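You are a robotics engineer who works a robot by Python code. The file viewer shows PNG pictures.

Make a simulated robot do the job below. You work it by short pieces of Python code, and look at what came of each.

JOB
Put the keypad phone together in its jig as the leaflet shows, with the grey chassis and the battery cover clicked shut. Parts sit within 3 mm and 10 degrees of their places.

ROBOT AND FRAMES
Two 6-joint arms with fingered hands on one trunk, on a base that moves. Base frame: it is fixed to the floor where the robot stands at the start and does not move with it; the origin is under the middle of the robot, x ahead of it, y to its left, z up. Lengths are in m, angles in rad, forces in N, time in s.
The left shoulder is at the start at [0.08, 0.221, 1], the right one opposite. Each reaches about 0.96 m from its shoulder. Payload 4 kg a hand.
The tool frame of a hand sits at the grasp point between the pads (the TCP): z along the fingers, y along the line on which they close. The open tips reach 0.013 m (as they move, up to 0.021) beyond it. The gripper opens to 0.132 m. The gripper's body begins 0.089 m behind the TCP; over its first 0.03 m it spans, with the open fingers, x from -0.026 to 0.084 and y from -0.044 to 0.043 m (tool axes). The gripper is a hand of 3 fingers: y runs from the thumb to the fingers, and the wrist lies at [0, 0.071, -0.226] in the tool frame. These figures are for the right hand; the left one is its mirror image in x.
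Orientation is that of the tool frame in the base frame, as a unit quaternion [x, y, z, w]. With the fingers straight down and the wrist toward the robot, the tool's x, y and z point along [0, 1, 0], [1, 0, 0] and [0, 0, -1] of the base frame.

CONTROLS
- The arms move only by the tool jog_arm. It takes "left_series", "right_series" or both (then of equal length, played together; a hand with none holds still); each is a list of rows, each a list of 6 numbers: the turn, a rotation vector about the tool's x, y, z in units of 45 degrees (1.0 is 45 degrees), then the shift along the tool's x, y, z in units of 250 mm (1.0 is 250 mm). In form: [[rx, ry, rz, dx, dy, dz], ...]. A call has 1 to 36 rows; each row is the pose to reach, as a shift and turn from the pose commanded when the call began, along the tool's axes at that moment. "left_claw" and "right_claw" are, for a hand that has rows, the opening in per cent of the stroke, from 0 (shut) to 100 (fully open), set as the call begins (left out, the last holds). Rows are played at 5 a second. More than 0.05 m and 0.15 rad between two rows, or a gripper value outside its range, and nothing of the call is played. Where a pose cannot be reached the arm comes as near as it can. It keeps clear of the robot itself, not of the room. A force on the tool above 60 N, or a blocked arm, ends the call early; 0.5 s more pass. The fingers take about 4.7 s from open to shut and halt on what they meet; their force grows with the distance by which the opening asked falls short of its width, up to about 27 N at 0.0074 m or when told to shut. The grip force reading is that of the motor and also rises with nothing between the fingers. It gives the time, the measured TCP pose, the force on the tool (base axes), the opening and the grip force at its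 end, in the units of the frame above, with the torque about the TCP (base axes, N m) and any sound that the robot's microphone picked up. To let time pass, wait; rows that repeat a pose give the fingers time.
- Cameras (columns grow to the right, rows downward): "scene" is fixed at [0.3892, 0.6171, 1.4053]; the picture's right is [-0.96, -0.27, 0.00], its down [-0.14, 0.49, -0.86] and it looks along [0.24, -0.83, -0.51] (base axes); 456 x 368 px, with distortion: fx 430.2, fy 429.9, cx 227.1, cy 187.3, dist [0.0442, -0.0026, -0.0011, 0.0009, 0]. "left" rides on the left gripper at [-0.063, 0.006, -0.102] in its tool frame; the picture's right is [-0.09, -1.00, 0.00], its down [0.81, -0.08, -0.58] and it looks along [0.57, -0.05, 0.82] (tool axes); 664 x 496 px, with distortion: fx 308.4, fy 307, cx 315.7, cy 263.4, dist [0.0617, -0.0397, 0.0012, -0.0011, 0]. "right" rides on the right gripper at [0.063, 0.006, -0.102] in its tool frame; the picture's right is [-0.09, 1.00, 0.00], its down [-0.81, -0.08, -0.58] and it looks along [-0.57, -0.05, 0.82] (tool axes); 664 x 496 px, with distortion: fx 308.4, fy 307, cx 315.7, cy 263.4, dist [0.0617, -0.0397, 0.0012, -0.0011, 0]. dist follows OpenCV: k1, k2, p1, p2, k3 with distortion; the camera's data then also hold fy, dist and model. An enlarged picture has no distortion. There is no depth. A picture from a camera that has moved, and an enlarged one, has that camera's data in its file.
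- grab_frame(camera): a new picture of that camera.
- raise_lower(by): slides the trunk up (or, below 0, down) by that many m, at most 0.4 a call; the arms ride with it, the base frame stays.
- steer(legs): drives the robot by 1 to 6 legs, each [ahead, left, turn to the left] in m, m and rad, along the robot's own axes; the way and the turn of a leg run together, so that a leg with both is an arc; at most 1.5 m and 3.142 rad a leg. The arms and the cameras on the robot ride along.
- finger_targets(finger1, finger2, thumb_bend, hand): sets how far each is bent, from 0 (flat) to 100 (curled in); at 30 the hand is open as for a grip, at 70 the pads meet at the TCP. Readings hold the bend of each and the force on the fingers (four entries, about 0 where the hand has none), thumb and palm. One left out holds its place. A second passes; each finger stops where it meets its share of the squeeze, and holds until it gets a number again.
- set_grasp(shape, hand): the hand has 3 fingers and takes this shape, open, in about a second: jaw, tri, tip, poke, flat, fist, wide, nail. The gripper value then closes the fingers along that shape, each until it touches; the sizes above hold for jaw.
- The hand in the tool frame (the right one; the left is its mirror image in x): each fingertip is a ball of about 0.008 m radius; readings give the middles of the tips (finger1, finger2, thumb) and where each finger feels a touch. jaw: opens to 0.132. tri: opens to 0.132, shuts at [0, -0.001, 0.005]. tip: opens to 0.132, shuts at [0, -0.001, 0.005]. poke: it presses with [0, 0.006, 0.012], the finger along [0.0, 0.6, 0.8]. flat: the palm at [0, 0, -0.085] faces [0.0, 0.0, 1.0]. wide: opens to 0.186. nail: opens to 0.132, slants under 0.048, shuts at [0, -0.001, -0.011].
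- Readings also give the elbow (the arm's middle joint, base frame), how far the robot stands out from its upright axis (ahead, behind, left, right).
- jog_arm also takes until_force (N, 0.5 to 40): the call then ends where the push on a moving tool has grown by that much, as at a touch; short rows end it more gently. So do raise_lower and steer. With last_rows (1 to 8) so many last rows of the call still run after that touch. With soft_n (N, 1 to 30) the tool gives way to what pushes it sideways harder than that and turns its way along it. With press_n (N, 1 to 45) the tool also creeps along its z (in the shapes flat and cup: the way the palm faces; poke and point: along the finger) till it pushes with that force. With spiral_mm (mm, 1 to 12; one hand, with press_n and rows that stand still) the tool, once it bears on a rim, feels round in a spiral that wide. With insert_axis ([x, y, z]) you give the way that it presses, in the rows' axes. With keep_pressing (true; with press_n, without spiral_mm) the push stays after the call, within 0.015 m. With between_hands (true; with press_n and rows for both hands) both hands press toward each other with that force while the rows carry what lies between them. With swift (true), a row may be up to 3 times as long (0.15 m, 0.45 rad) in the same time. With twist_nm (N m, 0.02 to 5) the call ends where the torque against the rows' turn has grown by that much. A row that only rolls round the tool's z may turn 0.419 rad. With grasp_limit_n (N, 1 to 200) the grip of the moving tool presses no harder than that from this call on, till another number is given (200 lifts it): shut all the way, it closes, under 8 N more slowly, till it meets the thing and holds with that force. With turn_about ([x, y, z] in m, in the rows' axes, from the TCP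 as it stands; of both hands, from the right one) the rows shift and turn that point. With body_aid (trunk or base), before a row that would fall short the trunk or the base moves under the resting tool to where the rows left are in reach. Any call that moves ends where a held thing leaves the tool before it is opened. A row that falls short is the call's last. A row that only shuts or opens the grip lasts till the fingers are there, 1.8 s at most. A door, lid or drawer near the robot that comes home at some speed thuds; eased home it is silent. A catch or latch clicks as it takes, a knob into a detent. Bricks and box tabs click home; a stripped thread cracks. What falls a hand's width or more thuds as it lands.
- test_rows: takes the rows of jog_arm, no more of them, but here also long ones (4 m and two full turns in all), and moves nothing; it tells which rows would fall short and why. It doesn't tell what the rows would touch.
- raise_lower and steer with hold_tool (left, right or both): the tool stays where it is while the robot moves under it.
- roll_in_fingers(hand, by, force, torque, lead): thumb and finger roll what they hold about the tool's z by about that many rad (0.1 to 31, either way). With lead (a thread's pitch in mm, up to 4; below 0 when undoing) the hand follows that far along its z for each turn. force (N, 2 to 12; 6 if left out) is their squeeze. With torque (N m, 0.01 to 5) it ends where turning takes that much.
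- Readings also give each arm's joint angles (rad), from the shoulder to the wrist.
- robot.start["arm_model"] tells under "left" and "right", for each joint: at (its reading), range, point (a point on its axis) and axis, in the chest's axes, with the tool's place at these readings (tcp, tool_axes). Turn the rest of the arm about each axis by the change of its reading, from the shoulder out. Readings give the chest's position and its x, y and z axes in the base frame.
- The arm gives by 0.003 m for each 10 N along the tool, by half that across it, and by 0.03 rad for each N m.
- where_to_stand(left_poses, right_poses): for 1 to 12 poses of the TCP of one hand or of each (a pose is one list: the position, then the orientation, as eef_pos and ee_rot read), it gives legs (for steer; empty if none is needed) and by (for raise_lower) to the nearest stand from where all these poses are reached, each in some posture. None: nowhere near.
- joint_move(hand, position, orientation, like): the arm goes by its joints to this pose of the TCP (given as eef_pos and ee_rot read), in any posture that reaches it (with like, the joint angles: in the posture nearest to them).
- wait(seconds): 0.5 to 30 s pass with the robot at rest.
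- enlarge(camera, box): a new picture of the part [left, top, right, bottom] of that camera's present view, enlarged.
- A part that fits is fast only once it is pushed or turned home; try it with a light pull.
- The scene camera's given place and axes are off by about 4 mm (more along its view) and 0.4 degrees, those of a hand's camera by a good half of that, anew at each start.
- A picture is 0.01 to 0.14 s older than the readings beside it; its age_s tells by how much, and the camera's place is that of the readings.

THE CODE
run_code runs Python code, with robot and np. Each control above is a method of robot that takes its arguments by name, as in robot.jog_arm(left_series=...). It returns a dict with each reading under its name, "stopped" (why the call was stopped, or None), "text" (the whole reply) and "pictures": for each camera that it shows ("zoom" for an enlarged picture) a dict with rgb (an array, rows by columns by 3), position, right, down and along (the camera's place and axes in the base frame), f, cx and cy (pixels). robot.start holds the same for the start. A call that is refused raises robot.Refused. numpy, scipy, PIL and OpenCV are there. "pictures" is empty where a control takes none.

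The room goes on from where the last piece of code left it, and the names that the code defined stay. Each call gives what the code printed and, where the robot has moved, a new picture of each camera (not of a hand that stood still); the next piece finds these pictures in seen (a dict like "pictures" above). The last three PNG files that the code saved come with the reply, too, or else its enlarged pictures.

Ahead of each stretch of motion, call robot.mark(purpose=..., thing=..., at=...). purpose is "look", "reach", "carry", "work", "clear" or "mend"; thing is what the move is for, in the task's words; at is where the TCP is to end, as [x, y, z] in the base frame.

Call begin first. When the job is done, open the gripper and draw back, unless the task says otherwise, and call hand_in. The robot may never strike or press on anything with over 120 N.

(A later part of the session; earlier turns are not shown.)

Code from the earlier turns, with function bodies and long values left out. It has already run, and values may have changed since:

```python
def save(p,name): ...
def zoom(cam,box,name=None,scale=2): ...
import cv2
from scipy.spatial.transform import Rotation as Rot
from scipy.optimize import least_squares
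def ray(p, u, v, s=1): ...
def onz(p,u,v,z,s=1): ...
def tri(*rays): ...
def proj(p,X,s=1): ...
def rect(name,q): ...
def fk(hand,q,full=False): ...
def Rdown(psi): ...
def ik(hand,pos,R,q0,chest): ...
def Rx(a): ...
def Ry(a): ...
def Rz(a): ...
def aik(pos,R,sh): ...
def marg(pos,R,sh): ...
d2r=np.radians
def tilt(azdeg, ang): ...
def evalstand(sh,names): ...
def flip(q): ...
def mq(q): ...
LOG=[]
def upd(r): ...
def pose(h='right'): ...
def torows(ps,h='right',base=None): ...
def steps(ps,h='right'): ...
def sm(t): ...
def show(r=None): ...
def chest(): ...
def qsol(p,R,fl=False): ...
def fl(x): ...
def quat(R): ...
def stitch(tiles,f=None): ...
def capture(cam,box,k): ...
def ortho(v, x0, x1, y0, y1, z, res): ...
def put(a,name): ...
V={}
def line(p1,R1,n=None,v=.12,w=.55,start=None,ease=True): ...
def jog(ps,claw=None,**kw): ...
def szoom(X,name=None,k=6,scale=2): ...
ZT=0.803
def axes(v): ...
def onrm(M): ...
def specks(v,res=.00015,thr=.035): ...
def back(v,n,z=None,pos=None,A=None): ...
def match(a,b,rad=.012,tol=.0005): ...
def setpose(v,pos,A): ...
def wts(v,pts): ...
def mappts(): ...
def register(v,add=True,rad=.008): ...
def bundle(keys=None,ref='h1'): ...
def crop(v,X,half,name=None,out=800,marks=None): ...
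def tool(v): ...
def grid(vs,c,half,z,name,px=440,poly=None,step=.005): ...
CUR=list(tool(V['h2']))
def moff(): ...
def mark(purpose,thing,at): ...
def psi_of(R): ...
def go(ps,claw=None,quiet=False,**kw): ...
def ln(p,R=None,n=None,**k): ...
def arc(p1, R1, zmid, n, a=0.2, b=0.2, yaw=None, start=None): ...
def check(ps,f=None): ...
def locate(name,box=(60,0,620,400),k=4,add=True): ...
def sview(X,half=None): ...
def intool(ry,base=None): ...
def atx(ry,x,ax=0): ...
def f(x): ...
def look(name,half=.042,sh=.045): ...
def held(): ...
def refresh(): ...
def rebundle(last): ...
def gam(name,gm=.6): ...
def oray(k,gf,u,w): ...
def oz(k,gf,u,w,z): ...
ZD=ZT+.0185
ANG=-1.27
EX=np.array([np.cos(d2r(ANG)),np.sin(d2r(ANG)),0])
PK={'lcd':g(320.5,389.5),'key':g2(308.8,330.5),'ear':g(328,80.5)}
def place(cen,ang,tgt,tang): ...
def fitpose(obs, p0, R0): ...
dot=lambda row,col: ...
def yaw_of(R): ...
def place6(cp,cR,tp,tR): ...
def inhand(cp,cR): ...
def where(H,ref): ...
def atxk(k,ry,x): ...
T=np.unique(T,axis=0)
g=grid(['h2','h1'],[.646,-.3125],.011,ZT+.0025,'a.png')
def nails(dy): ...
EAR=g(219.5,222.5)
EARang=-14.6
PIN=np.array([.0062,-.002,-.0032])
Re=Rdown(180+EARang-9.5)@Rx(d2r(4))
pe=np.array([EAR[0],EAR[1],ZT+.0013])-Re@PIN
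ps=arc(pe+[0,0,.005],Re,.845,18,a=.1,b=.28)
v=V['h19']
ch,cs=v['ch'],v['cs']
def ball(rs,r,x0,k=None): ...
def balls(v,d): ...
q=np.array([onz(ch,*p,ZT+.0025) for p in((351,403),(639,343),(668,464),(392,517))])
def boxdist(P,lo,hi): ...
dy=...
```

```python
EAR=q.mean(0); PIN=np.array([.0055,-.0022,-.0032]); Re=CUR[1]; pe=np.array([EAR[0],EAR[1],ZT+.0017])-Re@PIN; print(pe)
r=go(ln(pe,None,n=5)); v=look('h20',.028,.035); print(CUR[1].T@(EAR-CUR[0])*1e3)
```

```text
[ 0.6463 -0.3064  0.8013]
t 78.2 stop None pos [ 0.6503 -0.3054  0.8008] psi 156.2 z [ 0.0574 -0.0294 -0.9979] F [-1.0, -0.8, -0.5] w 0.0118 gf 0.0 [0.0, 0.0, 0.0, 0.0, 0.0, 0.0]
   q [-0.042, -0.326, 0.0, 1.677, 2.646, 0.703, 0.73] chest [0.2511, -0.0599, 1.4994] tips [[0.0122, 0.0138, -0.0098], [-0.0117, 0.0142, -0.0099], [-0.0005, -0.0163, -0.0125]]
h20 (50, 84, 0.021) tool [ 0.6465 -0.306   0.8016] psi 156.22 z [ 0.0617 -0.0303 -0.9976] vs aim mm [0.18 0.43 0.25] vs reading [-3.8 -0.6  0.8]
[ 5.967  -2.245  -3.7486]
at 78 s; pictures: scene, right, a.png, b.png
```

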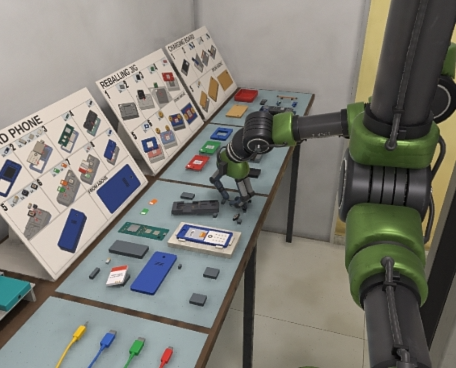

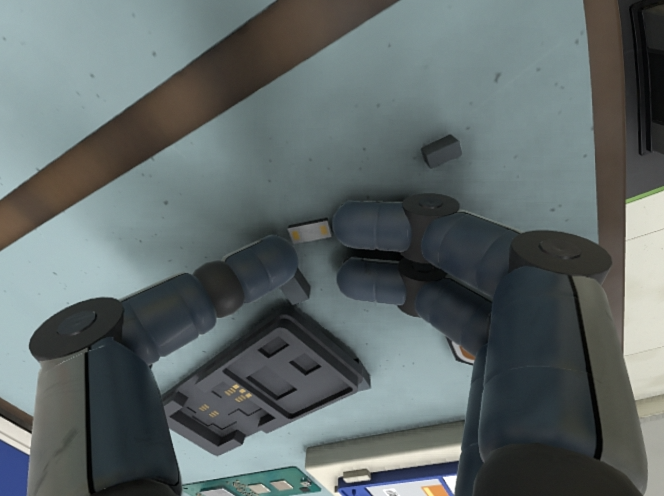

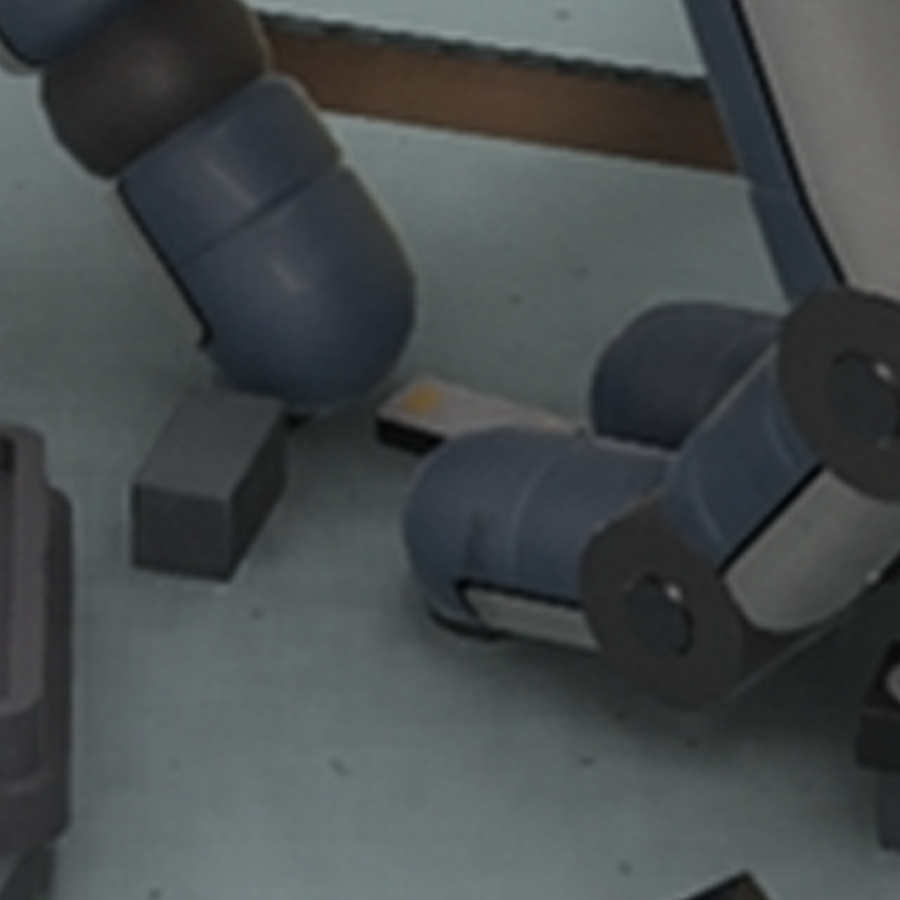

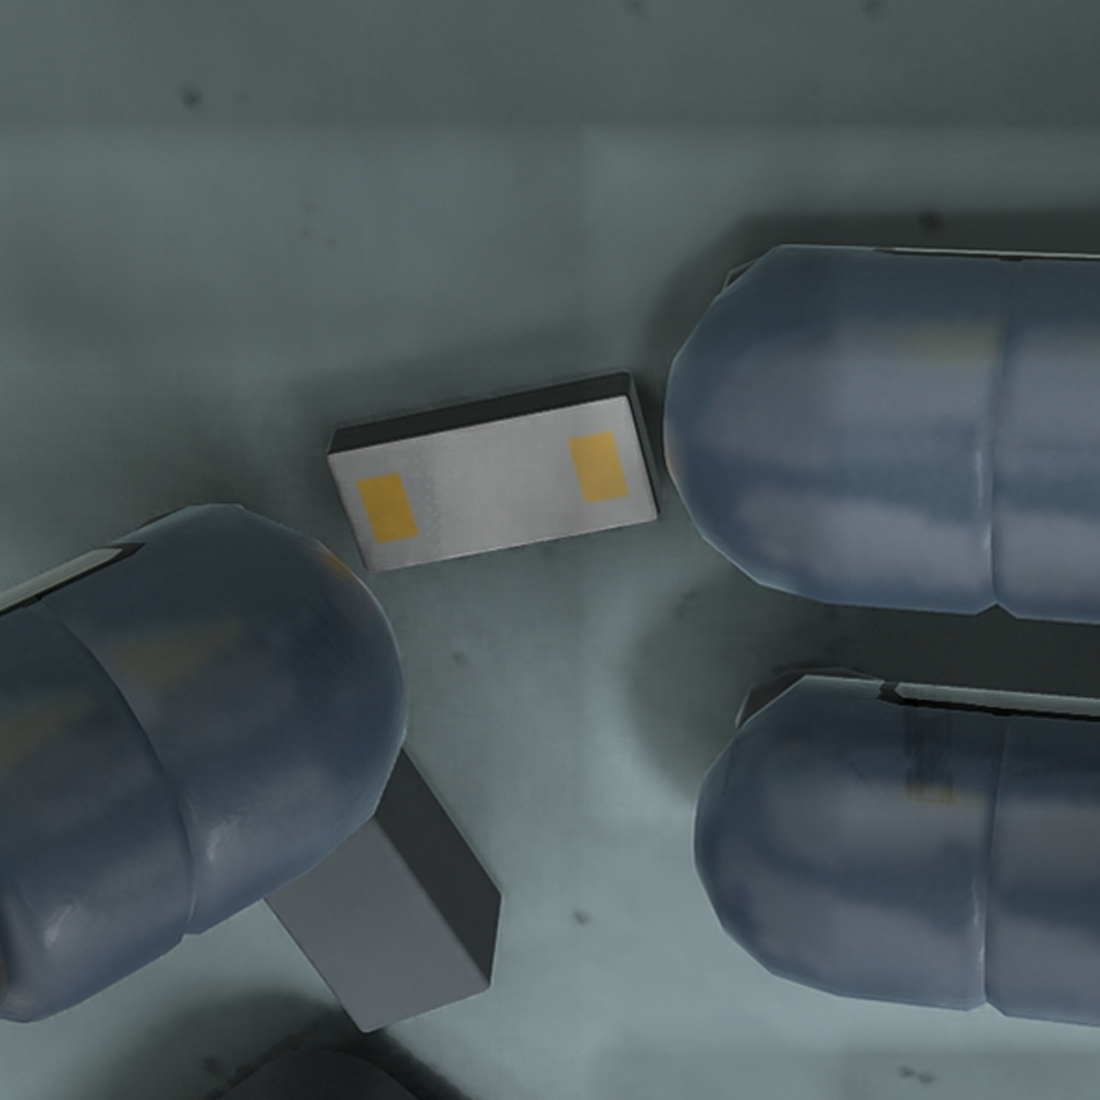

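```python
r=go(ln(CUR[0]+[0,-.0002,-.0005],None,n=2),quiet=True)
r=go([tuple(CUR)]*3,claw=0,grasp_limit_n=3); v=look('h21',.028,.035); print(CUR[1].T@(EAR-CUR[0])*1e3)
```

```text
t 80.5 stop None pos [ 0.6498 -0.3067  0.8013] psi 156.2 z [ 0.0574 -0.0294 -0.9979] F [0.5, -0.1, 2.2] w 0.004 gf 2.7 [2.7, 0.0, 0.1, 0.0, 4.1, 0.0]
   q [-0.042, -0.326, 0.0, 1.676, 2.646, 0.7, 0.731] chest [0.251, -0.0598, 1.4994] tips [[0.0122, 0.0111, -0.0114], [-0.0125, 0.0077, -0.0117], [-0.0004, -0.0114, -0.0127]]
   >> right_mean force: [0.16, -0.28, 1.8]
   >> right_touch: [[0.0071, 0.0067, -0.0029], -, [0.0039, -0.0077, -0.0032]]
h21 (50, 81, 0.022) tool [ 0.6459 -0.306   0.8006] psi 156.23 z [ 0.0621 -0.0303 -0.9976] vs aim mm [-0.61  0.18 -0.44] vs reading [-3.9  0.7 -0.7]
[ 5.7035 -2.8599 -4.6498]
at 81 s; pictures: scene, right, a.png, b.png
```

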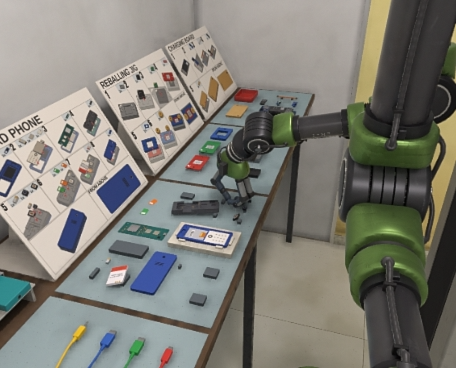

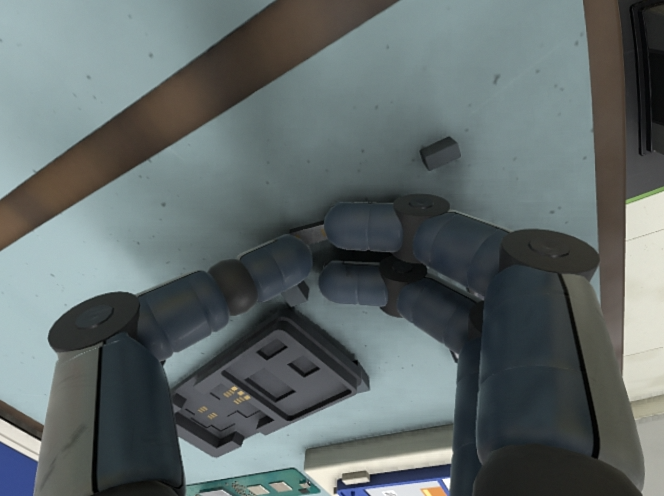

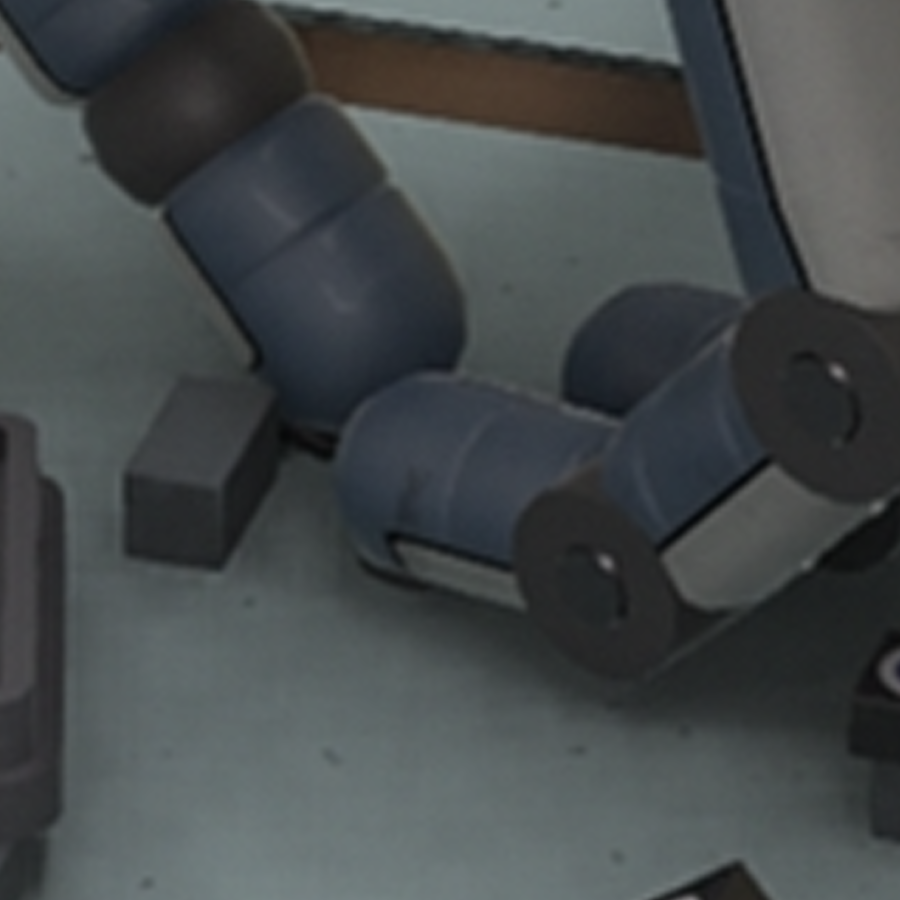

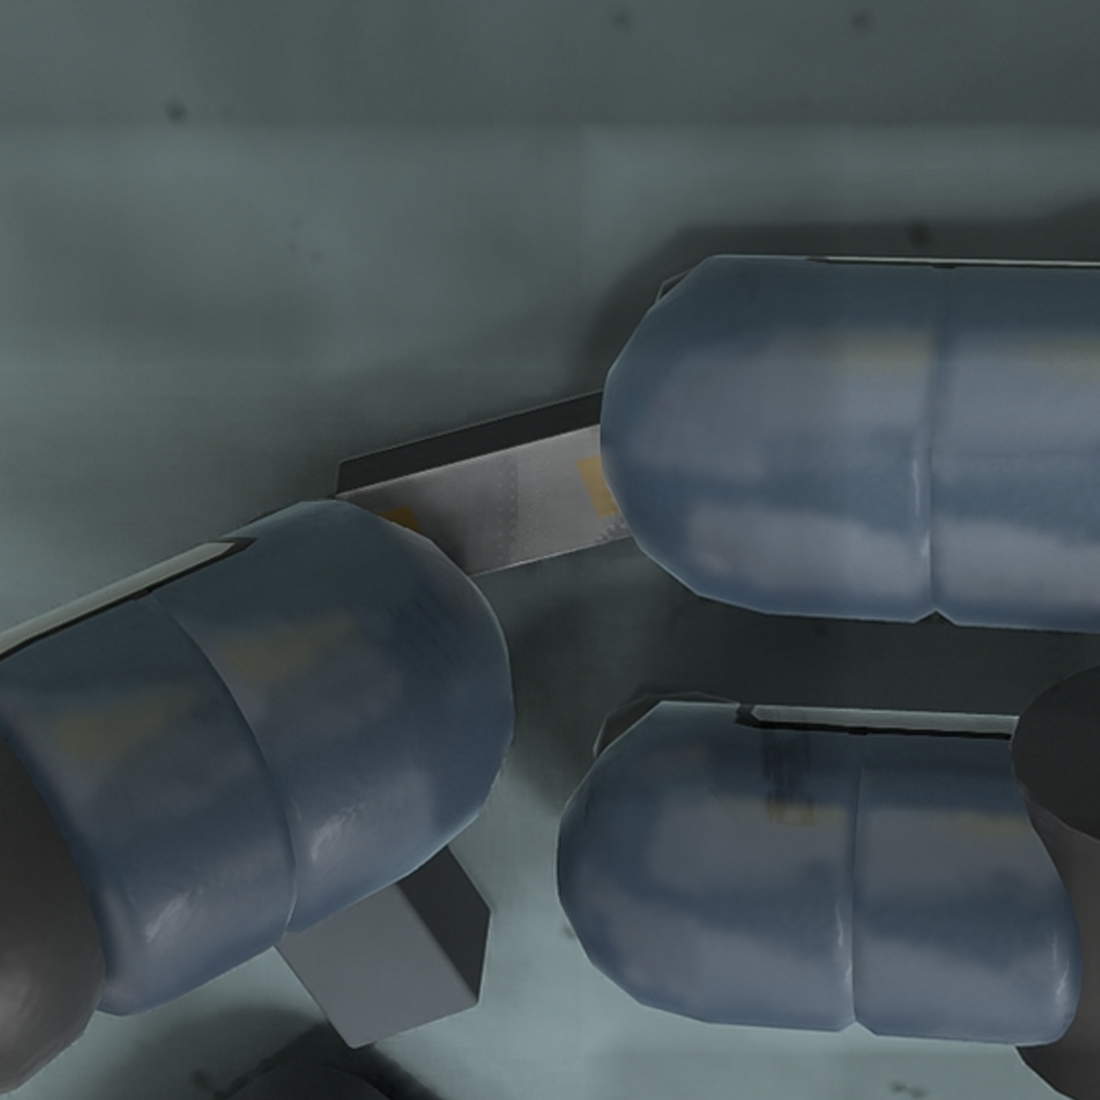

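```python
mark('carry','earpiece',PK['ear'])
r=go(ln(CUR[0]+[0,-.001,.012],None,n=5)); v=look('h22',.02,.028)
```

```text
t 82.2 stop None pos [ 0.6503 -0.3068  0.8128] psi 156.2 z [ 0.0574 -0.0294 -0.9979] F [0.1, 0.2, -0.7] w 0.0032 gf 3.2 [2.0, 0.0, 0.1, 0.1, 3.8, 0.0]
   q [-0.037, -0.335, 0.0, 1.717, 2.669, 0.726, 0.7] chest [0.251, -0.0599, 1.4994] tips [[0.0122, 0.0116, -0.0104], [-0.0125, 0.0077, -0.0117], [-0.0002, -0.0104, -0.0119]]
   >> right_touch: [[0.0072, 0.0053, -0.0031], -, [0.0028, -0.0084, -0.0033]]
h22 (60, 78, 0.026) tool [ 0.6463 -0.3077  0.8122] psi 156.21 z [ 0.0619 -0.0301 -0.9976] vs aim mm [ 0.42 -0.64 -0.49] vs reading [-4.  -0.9 -0.6]
at 82 s; pictures: scene, right, a.png, b.png
```

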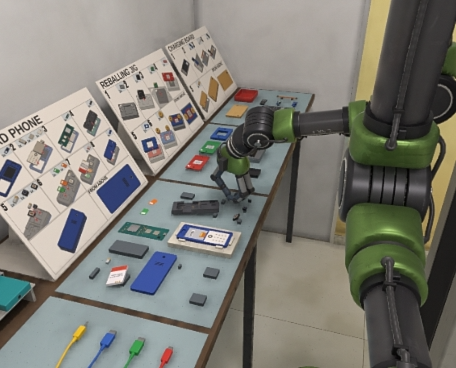

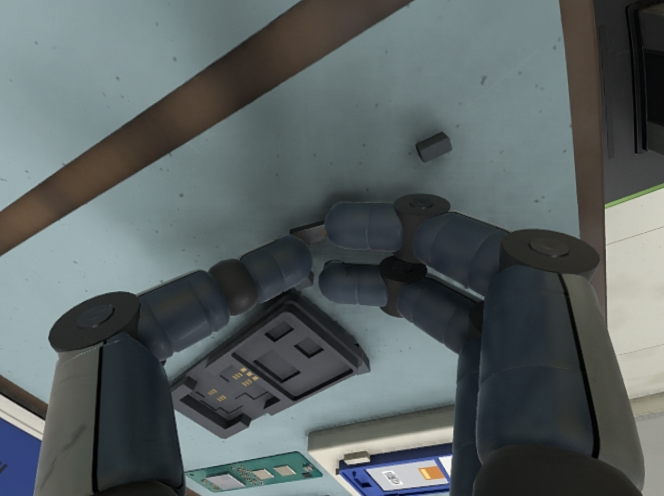

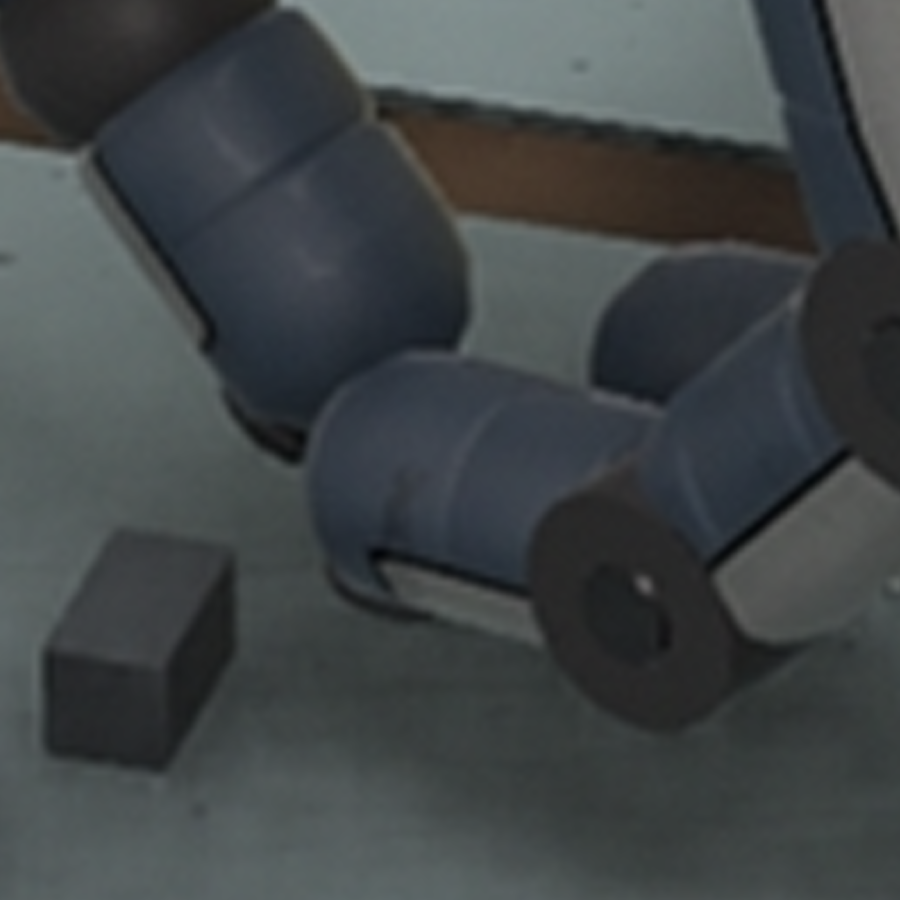

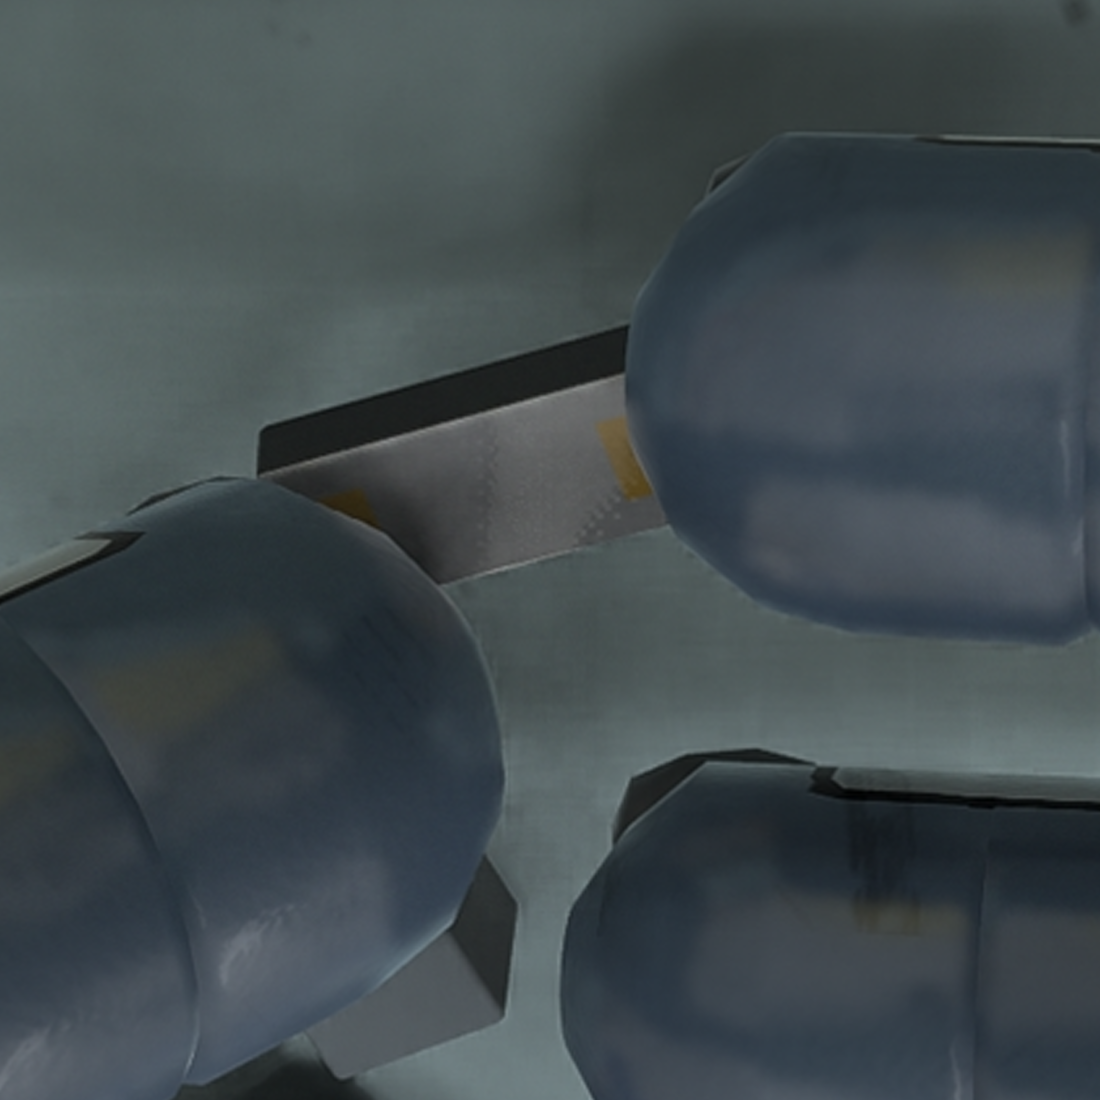

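```python
c20=V['h20']['ch']; zt_=ZT+.0025
q=np.array([onz(c20,*p,zt_) for p in((327,455),(626,394),(657,518),(369,572))]); rect('ear',q)
E0=q.mean(0); ER0=Rz(d2r(-14.4)); em=lambda u,w:ER0.T@(onz(c20,u,w,zt_)-E0)
def fit2(pts,lns,p0,R0,prior=None):
    def f(x):
        R=Rot.from_rotvec(x[3:]).as_matrix()@R0; e=[np.cross(x[:3]+R@np.array(m)-o,d) for m,(o,d) in pts]
        for m,a,(o,d) in lns:
            n=np.cross(R@np.array(a,float),d); e.append([(x[:3]+R@np.array(m)-o)@n/np.linalg.norm(n)])
        if prior: e.append(prior(x[:3],R))
        return np.concatenate(e)*1e3
    s=least_squares(f,np.r_[p0,0,0,0],x_scale=1e-3); R=Rot.from_rotvec(s.x[3:]).as_matrix()@R0
    print('pose',s.x[:3],'yaw %.2f'%yaw_of(R),'normal',R[:,2],'res',np.round(np.linalg.norm(s.fun[:3*len(pts)].reshape(-1,3),axis=1),2),np.round(s.fun[3*len(pts):],2),'sd',np.round(np.sqrt(np.diag(np.linalg.pinv(s.jac.T@s.jac)))*.05*np.array([1e3]*3+[57.3]*3),2))
    return s.x[:3],R
ch=V['h22']['ch']; EL,EW=.00738,.00338; X1=[1,0,0]
pts=[([EL,-EW,0],ray(ch,258,475)),([EL,-EW,-.0025],ray(ch,261,427)),(em(401,474),ray(ch,362,491)),(em(570,438),ray(ch,597,423)),(em(584,503),ray(ch,626,499))]
lns=[([0,-EW,0],X1,ray(ch,626,374)),([0,-EW,-.0025],X1,ray(ch,630,325)),([0,EW,0],X1,ray(ch,439,586)),([0,EW,0],X1,ray(ch,665,524))]
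pr=lambda p,R:[((CUR[1].T@(p-CUR[0]))[2]+.0042)*.1,R[2,0]*.0008]
ep,eR=fit2(pts,lns,CUR[0]+CUR[1]@[.005,-.001,-.004],ER0,pr)
H=inhand(ep,eR); print(H[0]*1e3)
for keep in (0,.5,1):
    tR=Rz(d2r(ANG-90))@Rx(keep*Rot.from_matrix(eR).as_euler('ZYX')[2])
    p,R=place6(ep,eR,PK['ear']+[0,0,.003],tR); qq=qsol(p,R,True); print(keep,p,psi_of(R),R[:,2],qq,mq(qq))
    print('  tips',[np.round((p+R@np.array(t)-PK['ear'])@Rz(d2r(ANG))*1e3,1) for t in([.012,.0114,-.011],[-.012,.0077,-.0117],[0,-.011,-.0122])])
```

```text
ear c [ 0.6459 -0.3123  0.8055] e1 14.7 mm 165.6 deg e2 6.8 mm 75.4 deg
pose [ 0.6451 -0.313   0.8171] yaw -9.96 normal [0.0287 0.1984 0.9797] res [0.04 0.05 0.1  0.02 0.06] [-0.01  0.   -0.06  0.02 -0.07  0.  ] sd [0.12 0.15 0.32 0.61 0.98 0.63]
[ 5.397  -1.4257 -4.8799]
0 [ 0.7153 -0.1271  0.8207] 74.47550950610811 [ 0.18   -0.064  -0.9816] [-0.5739  0.1791  0.      1.2167  2.545   1.8325  2.4562] 0.1744532114589088
  tips [array([-4.2, 14.4,  7.6]), array([17.6,  5.1, 12.9]), array([  1.5, -10.1,  11.3])]
0.5 [ 0.7149 -0.1271  0.8201] 74.62182716732498 [ 0.0803 -0.0618 -0.9949] [-0.5467  0.235   0.      1.143   2.5754  1.868   2.3863] 0.1389742650631658
  tips [array([-3.8, 14.4,  8. ]), array([18.5,  5.1, 11.1]), array([  2.3, -10.1,  11.2])]
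1 [ 0.7144 -0.1271  0.8195] 74.9062684313342 [-0.0203 -0.0595 -0.998 ] [-0.5218  0.2974  0.      1.0498  2.6036  1.8962  2.3246] 0.11080573923643344
  tips [array([-3.2, 14.4,  8.3]), array([19.2,  5.1,  9.2]), array([  3.1, -10.1,  10.9])]
at 82 s; pictures: none, as the robot has not moved
```

```python
tRe=Rz(d2r(ANG-90))@Ry(d2r(2))@Rx(d2r(-2))
p,R=place6(ep,eR,PK['ear']+[0,0,.007],tRe)
ps=arc(p,R,.848,24,a=.2,b=.2)
if check(ps):
    mark('carry','earpiece',p-[0,0,.004]); r=go(ps); v=look('h23',.022,.028); where(H,PK['ear'])
```

```text
step 0.016 0.117 margins [0.19, 0.19, 0.32, 0.43, 0.45, 0.25, 0.15, 0.16, 0.17] [-0.5497  0.1794  0.      1.238   2.5767  1.8412  2.4103]
every row is in reach
t 87.4 stop None pos [ 0.7192 -0.126   0.8233] psi 74.8 z [ 0.1426 -0.0331 -0.9892] F [0.0, -0.2, 0.2] w 0.0034 gf 3.0 [2.7, 0.0, 0.0, 0.0, 4.5, 0.1]
   q [-0.553, 0.187, 0.0, 1.227, 2.574, 1.836, 2.412] chest [0.253, -0.0587, 1.4997] tips [[0.0122, 0.0105, -0.0106], [-0.0125, 0.0077, -0.0117], [-0.0002, -0.0112, -0.0127]]
   >> right_touch: [[0.0076, 0.0062, -0.0042], -, [0.0037, -0.0089, -0.0029]]
h23 (75, 84, 0.03) tool [ 0.7165 -0.1263  0.8242] psi 74.76 z [ 0.1447 -0.0349 -0.9889] vs aim mm [ 1.27  0.75 -0.28] vs reading [-2.7 -0.3  0.9]
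part off mm [1.26 0.77 6.73] yaw off -89.76 normal [ 0.0361 -0.0286  0.9989]
at 87 s; pictures: scene, right, a.png, b.png
```

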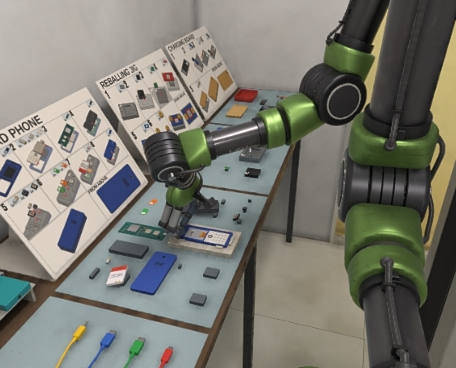

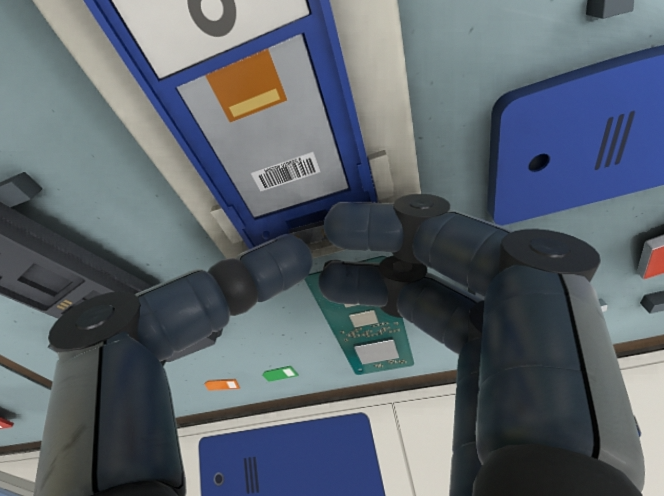

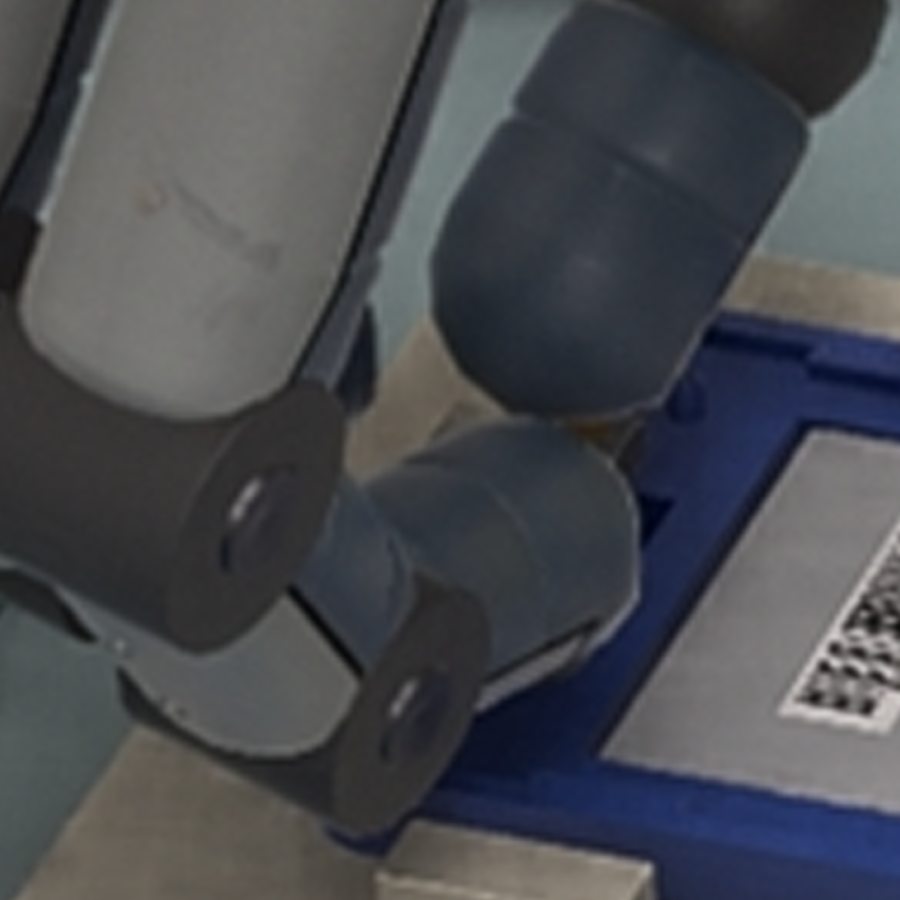

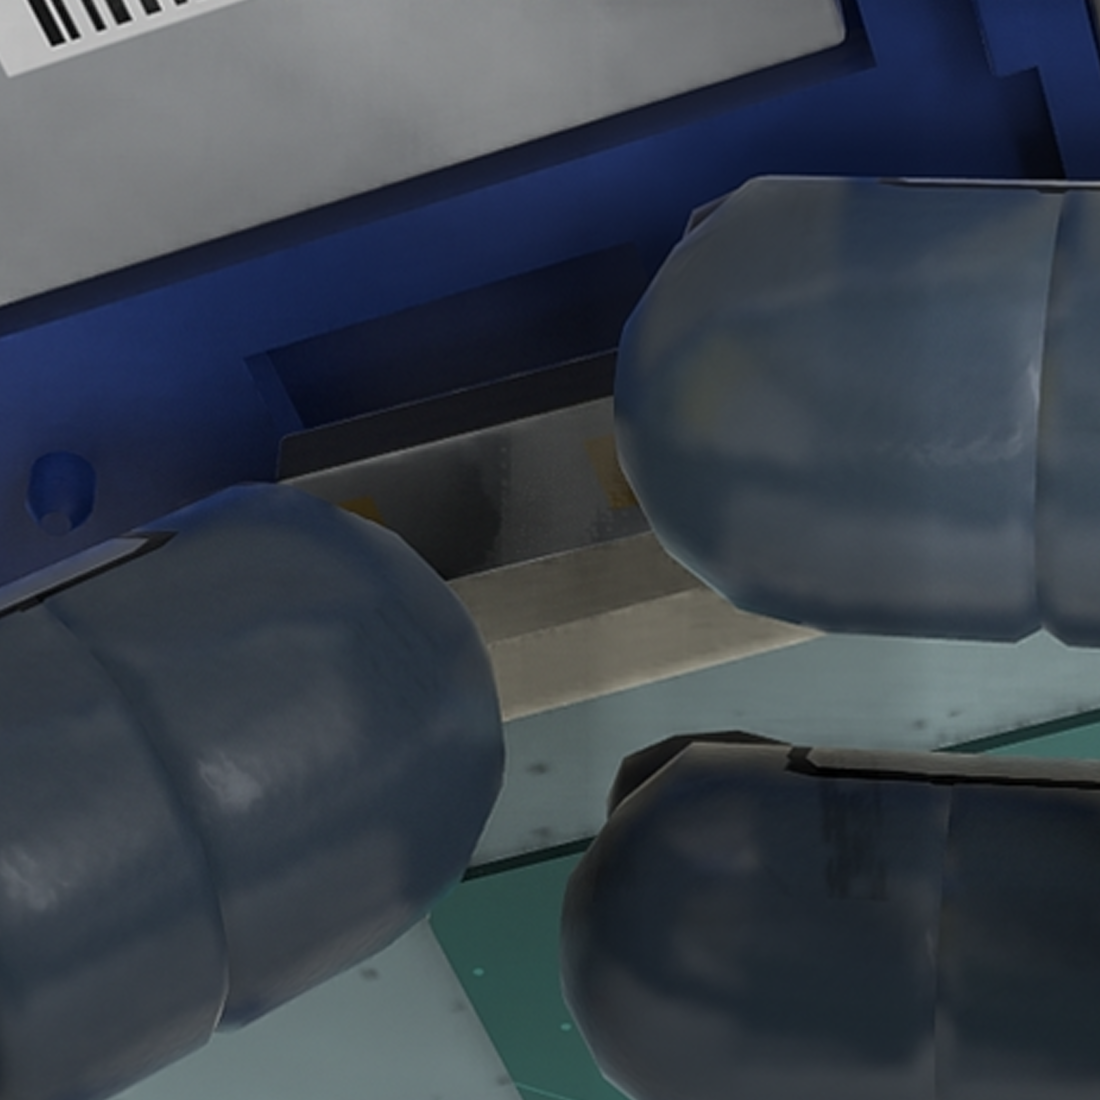

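```python
v=V['h23']
def boxedges(p,R,hx,hy,z0,z1):
    c=[[hx,hy],[hx,-hy],[-hx,-hy],[-hx,hy]]; E=[]
    for i in range(4):
        a,b=c[i],c[(i+1)%4]; E+=[(a+[z0],b+[z0]),(a+[z1],b+[z1]),(a+[z0],a+[z1])]
    return [(p+R@np.array(a),p+R@np.array(b)) for a,b in E]
def overlay(c,sets,name,gm=.6):
    im=np.ascontiguousarray(((np.asarray(c['rgb'])/255.)**gm*255).astype('uint8'))
    for E,col in zip(sets,((255,0,0),(0,255,0),(255,255,0),(0,255,255),(255,0,255))):
        for a,b in E:
            q=np.round(proj(c,[a,b])*16).astype(int); cv2.line(im,tuple(map(int,q[0])),tuple(map(int,q[1])),col,1,cv2.LINE_AA,4)
    put(im,name)
RS=Rz(d2r(ANG))
print([(onz(v['ch'],u,w,ZD)-PK['ear'])@RS*1e3 for u,w in((243,358),(638,241))])
print([(onz(V['h8']['ch'],u,w,ZD)-PK['ear'])@RS*1e3 for u,w in((208,436),(283,431),(309,555))])
ep,eR=where(H,PK['ear'])
print((tri(ray(v['ch'],277,481),ray(v['cs'],640,421))[0]-ep)@eR*1e3)
for c,n in((v['cs'],'a.png'),(v['ch'],'b.png')): overlay(c,[boxedges(ep,eR,EL,EW,0,-.0025),boxedges(PK['ear'],RS,.0039,.0079,0,0)],n)
```

```text
[array([-3.5639, -8.0403,  0.    ]), array([-3.4661,  8.0509,  0.    ])]
[array([ 4.3419, -8.0063,  0.    ]), array([-3.9919, -7.8811,  0.    ]), array([-3.6603,  7.9728,  0.    ])]
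part off mm [1.26 0.77 6.73] yaw off -89.76 normal [ 0.0361 -0.0286  0.9989]
[ 7.6112 -3.4621  0.0272]
at 87 s; pictures: a.png, b.png
```

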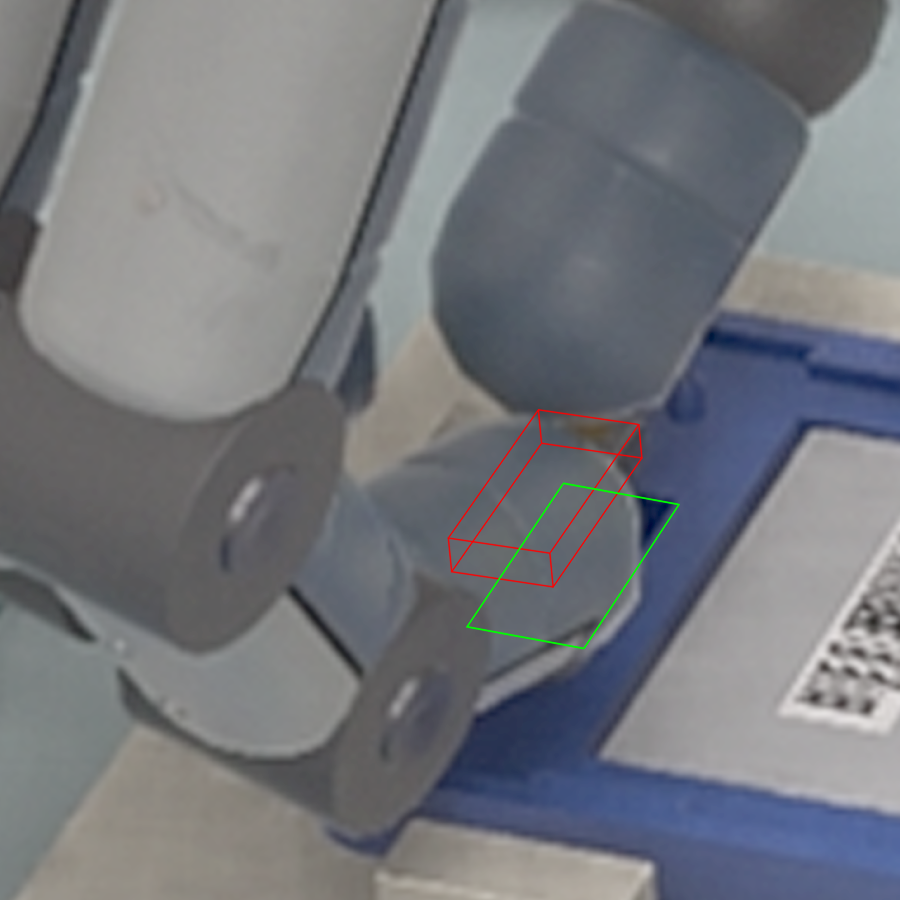

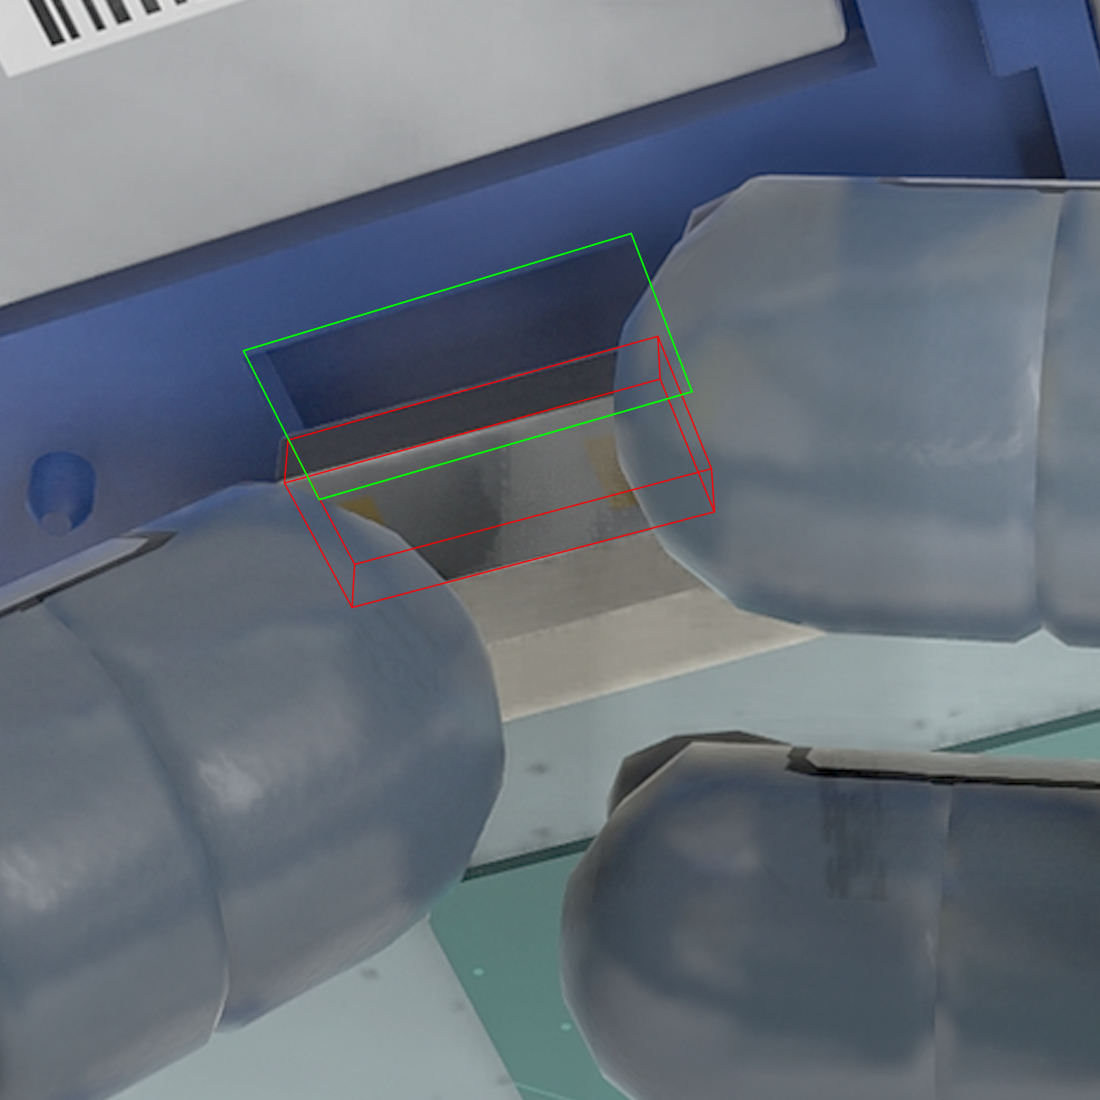

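```python
ep=ep+eR@[.00027,-.00005,0]; H=inhand(ep,eR); PK['ear']=PK['ear']+EX*.0004
d=PK['ear']+[0,0,.0035]-ep
r=go(arc(CUR[0]+d,CUR[1],CUR[0][2],5,a=0,b=.5)); v=look('h24',.022,.028); ep,eR=where(H,PK['ear'])
overlay(v['ch'],[boxedges(ep,eR,EL,EW,0,-.0025),boxedges(PK['ear'],RS,.004,.008,0,0)],'b.png')
```

```text
t 88.5 stop None pos [ 0.72   -0.126   0.8203] psi 74.9 z [ 0.1427 -0.031  -0.9893] F [-0.1, -0.1, 0.2] w 0.0034 gf 3.3 [2.7, 0.0, 0.0, 0.0, 5.2, 0.1]
   q [-0.552, 0.185, 0.0, 1.22, 2.574, 1.827, 2.414] chest [0.253, -0.0588, 1.4997] tips [[0.0122, 0.0105, -0.0106], [-0.0125, 0.0077, -0.0117], [-0.0002, -0.0112, -0.0127]]
   >> right_touch: [[0.0071, 0.006, -0.004], -, [0.0025, -0.0076, -0.0037]]
h24 (75, 84, 0.024) tool [ 0.7159 -0.1273  0.8213] psi 74.79 z [ 0.1451 -0.0342 -0.9888] vs aim mm [ 0.27 -0.54  0.33] vs reading [-4.1 -1.3  1. ]
part off mm [ 0.28 -0.54  3.83] yaw off -89.73 normal [ 0.0358 -0.0292  0.9989]
at 88 s; pictures: scene, a.png, b.png
```

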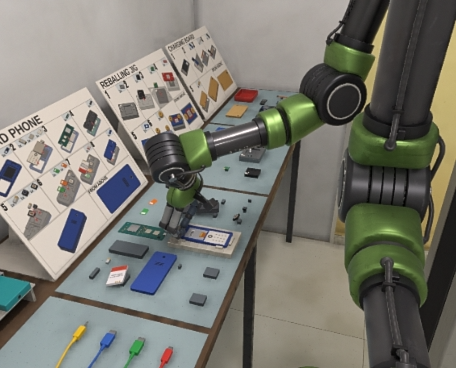

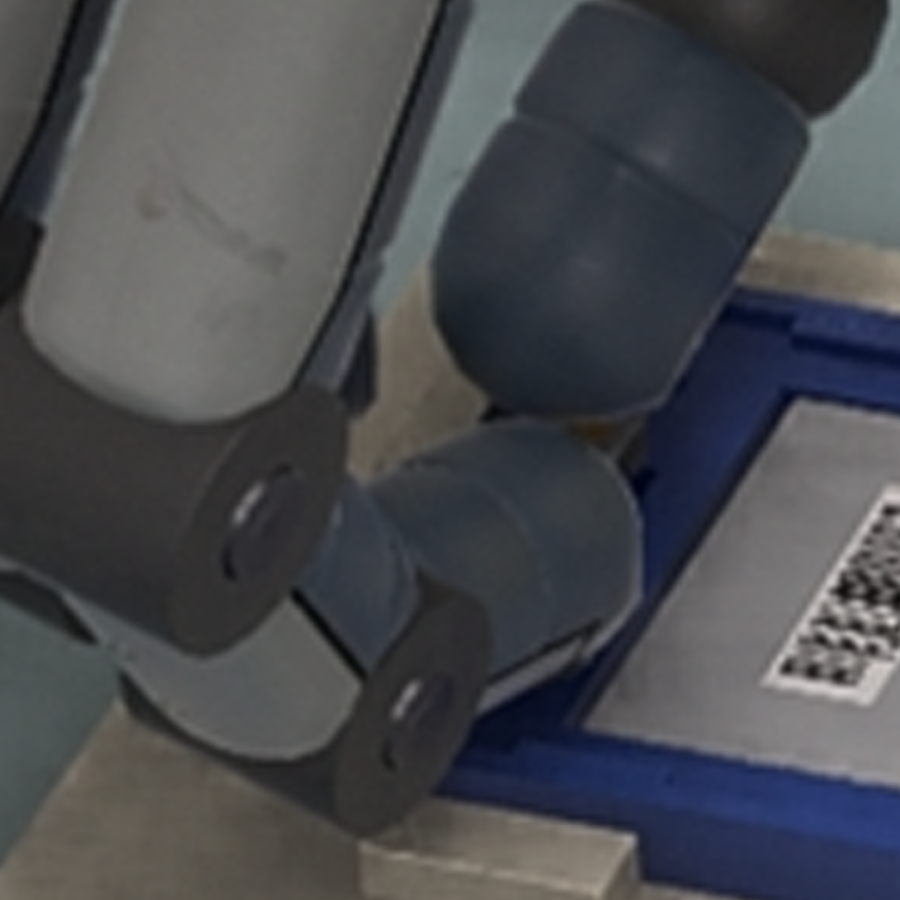

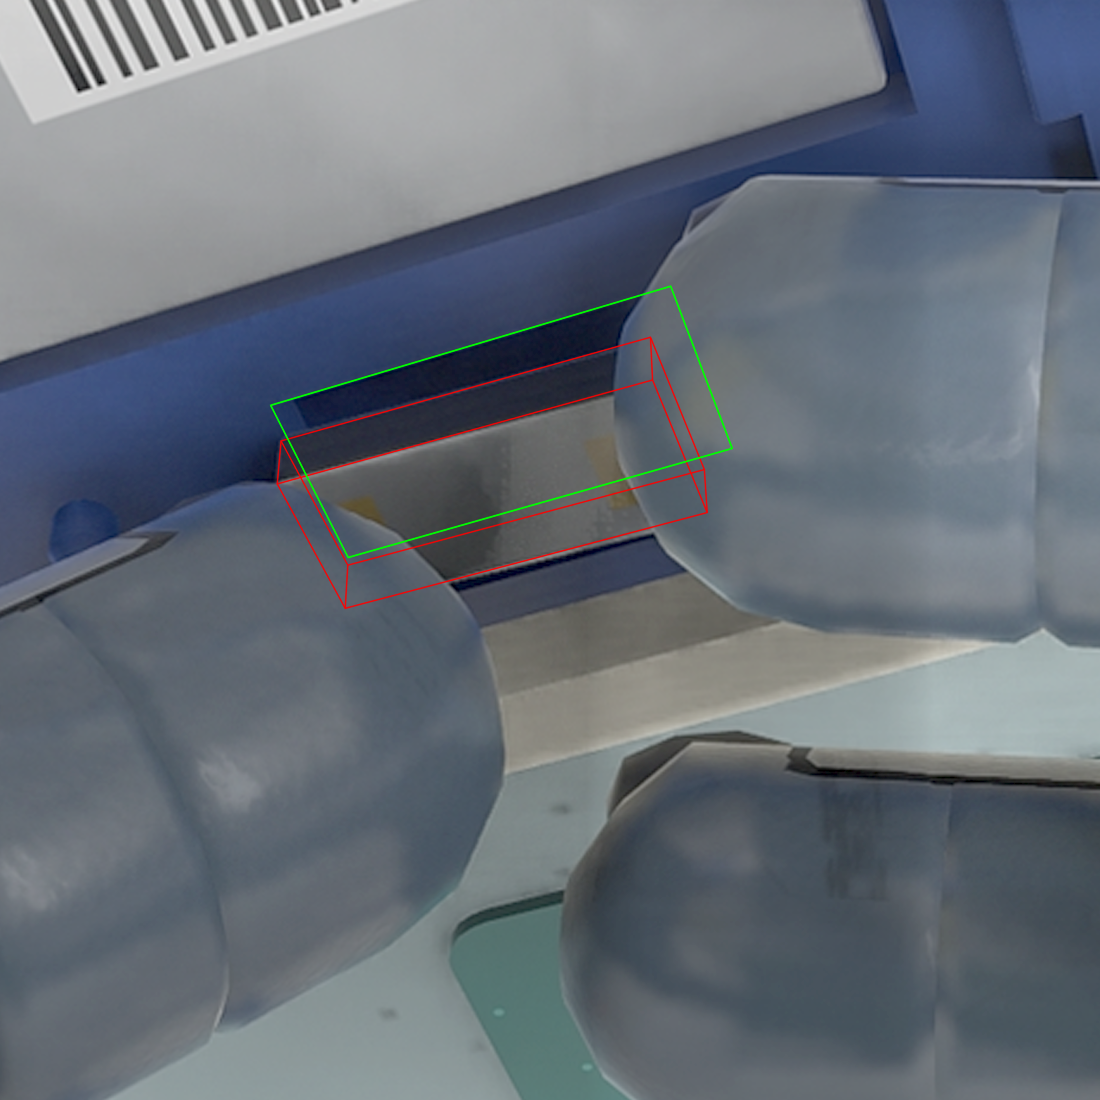

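```python
d=PK['ear']+[0,.0001,.0027]-ep
r=go(ln(CUR[0]+d,None,n=2)); v=look('h25',.022,.028); ep,eR=where(H,PK['ear'])
overlay(v['ch'],[boxedges(ep,eR,EL,EW,0,-.0025),boxedges(PK['ear'],RS,.004,.008,0,0)],'b.png')
```

```text
t 89.1 stop None pos [ 0.7201 -0.1258  0.82  ] psi 74.8 z [ 0.1465 -0.0337 -0.9886] F [-0.2, -0.6, 2.7] w 0.0038 gf 3.0 [2.9, 0.1, 0.1, 0.0, 8.3, 0.1]
   q [-0.552, 0.187, 0.0, 1.215, 2.574, 1.826, 2.417] chest [0.2527, -0.0589, 1.4997] tips [[0.0122, 0.0105, -0.0106], [-0.0125, 0.0077, -0.0117], [0.0011, -0.0101, -0.0126]]
   >> right_touch: [[0.0063, 0.0056, -0.0042], -, [0.0008, -0.0081, -0.0028]]
h25 (83, 88, 0.022) tool [ 0.7161 -0.1271  0.821 ] psi 74.75 z [ 0.1453 -0.0349 -0.9888] vs aim mm [ 0.42 -0.48  0.77] vs reading [-4.  -1.3  1. ]
part off mm [ 0.43 -0.37  3.47] yaw off -89.77 normal [ 0.0355 -0.0287  0.999 ]
at 89 s; pictures: scene, a.png, b.png
```

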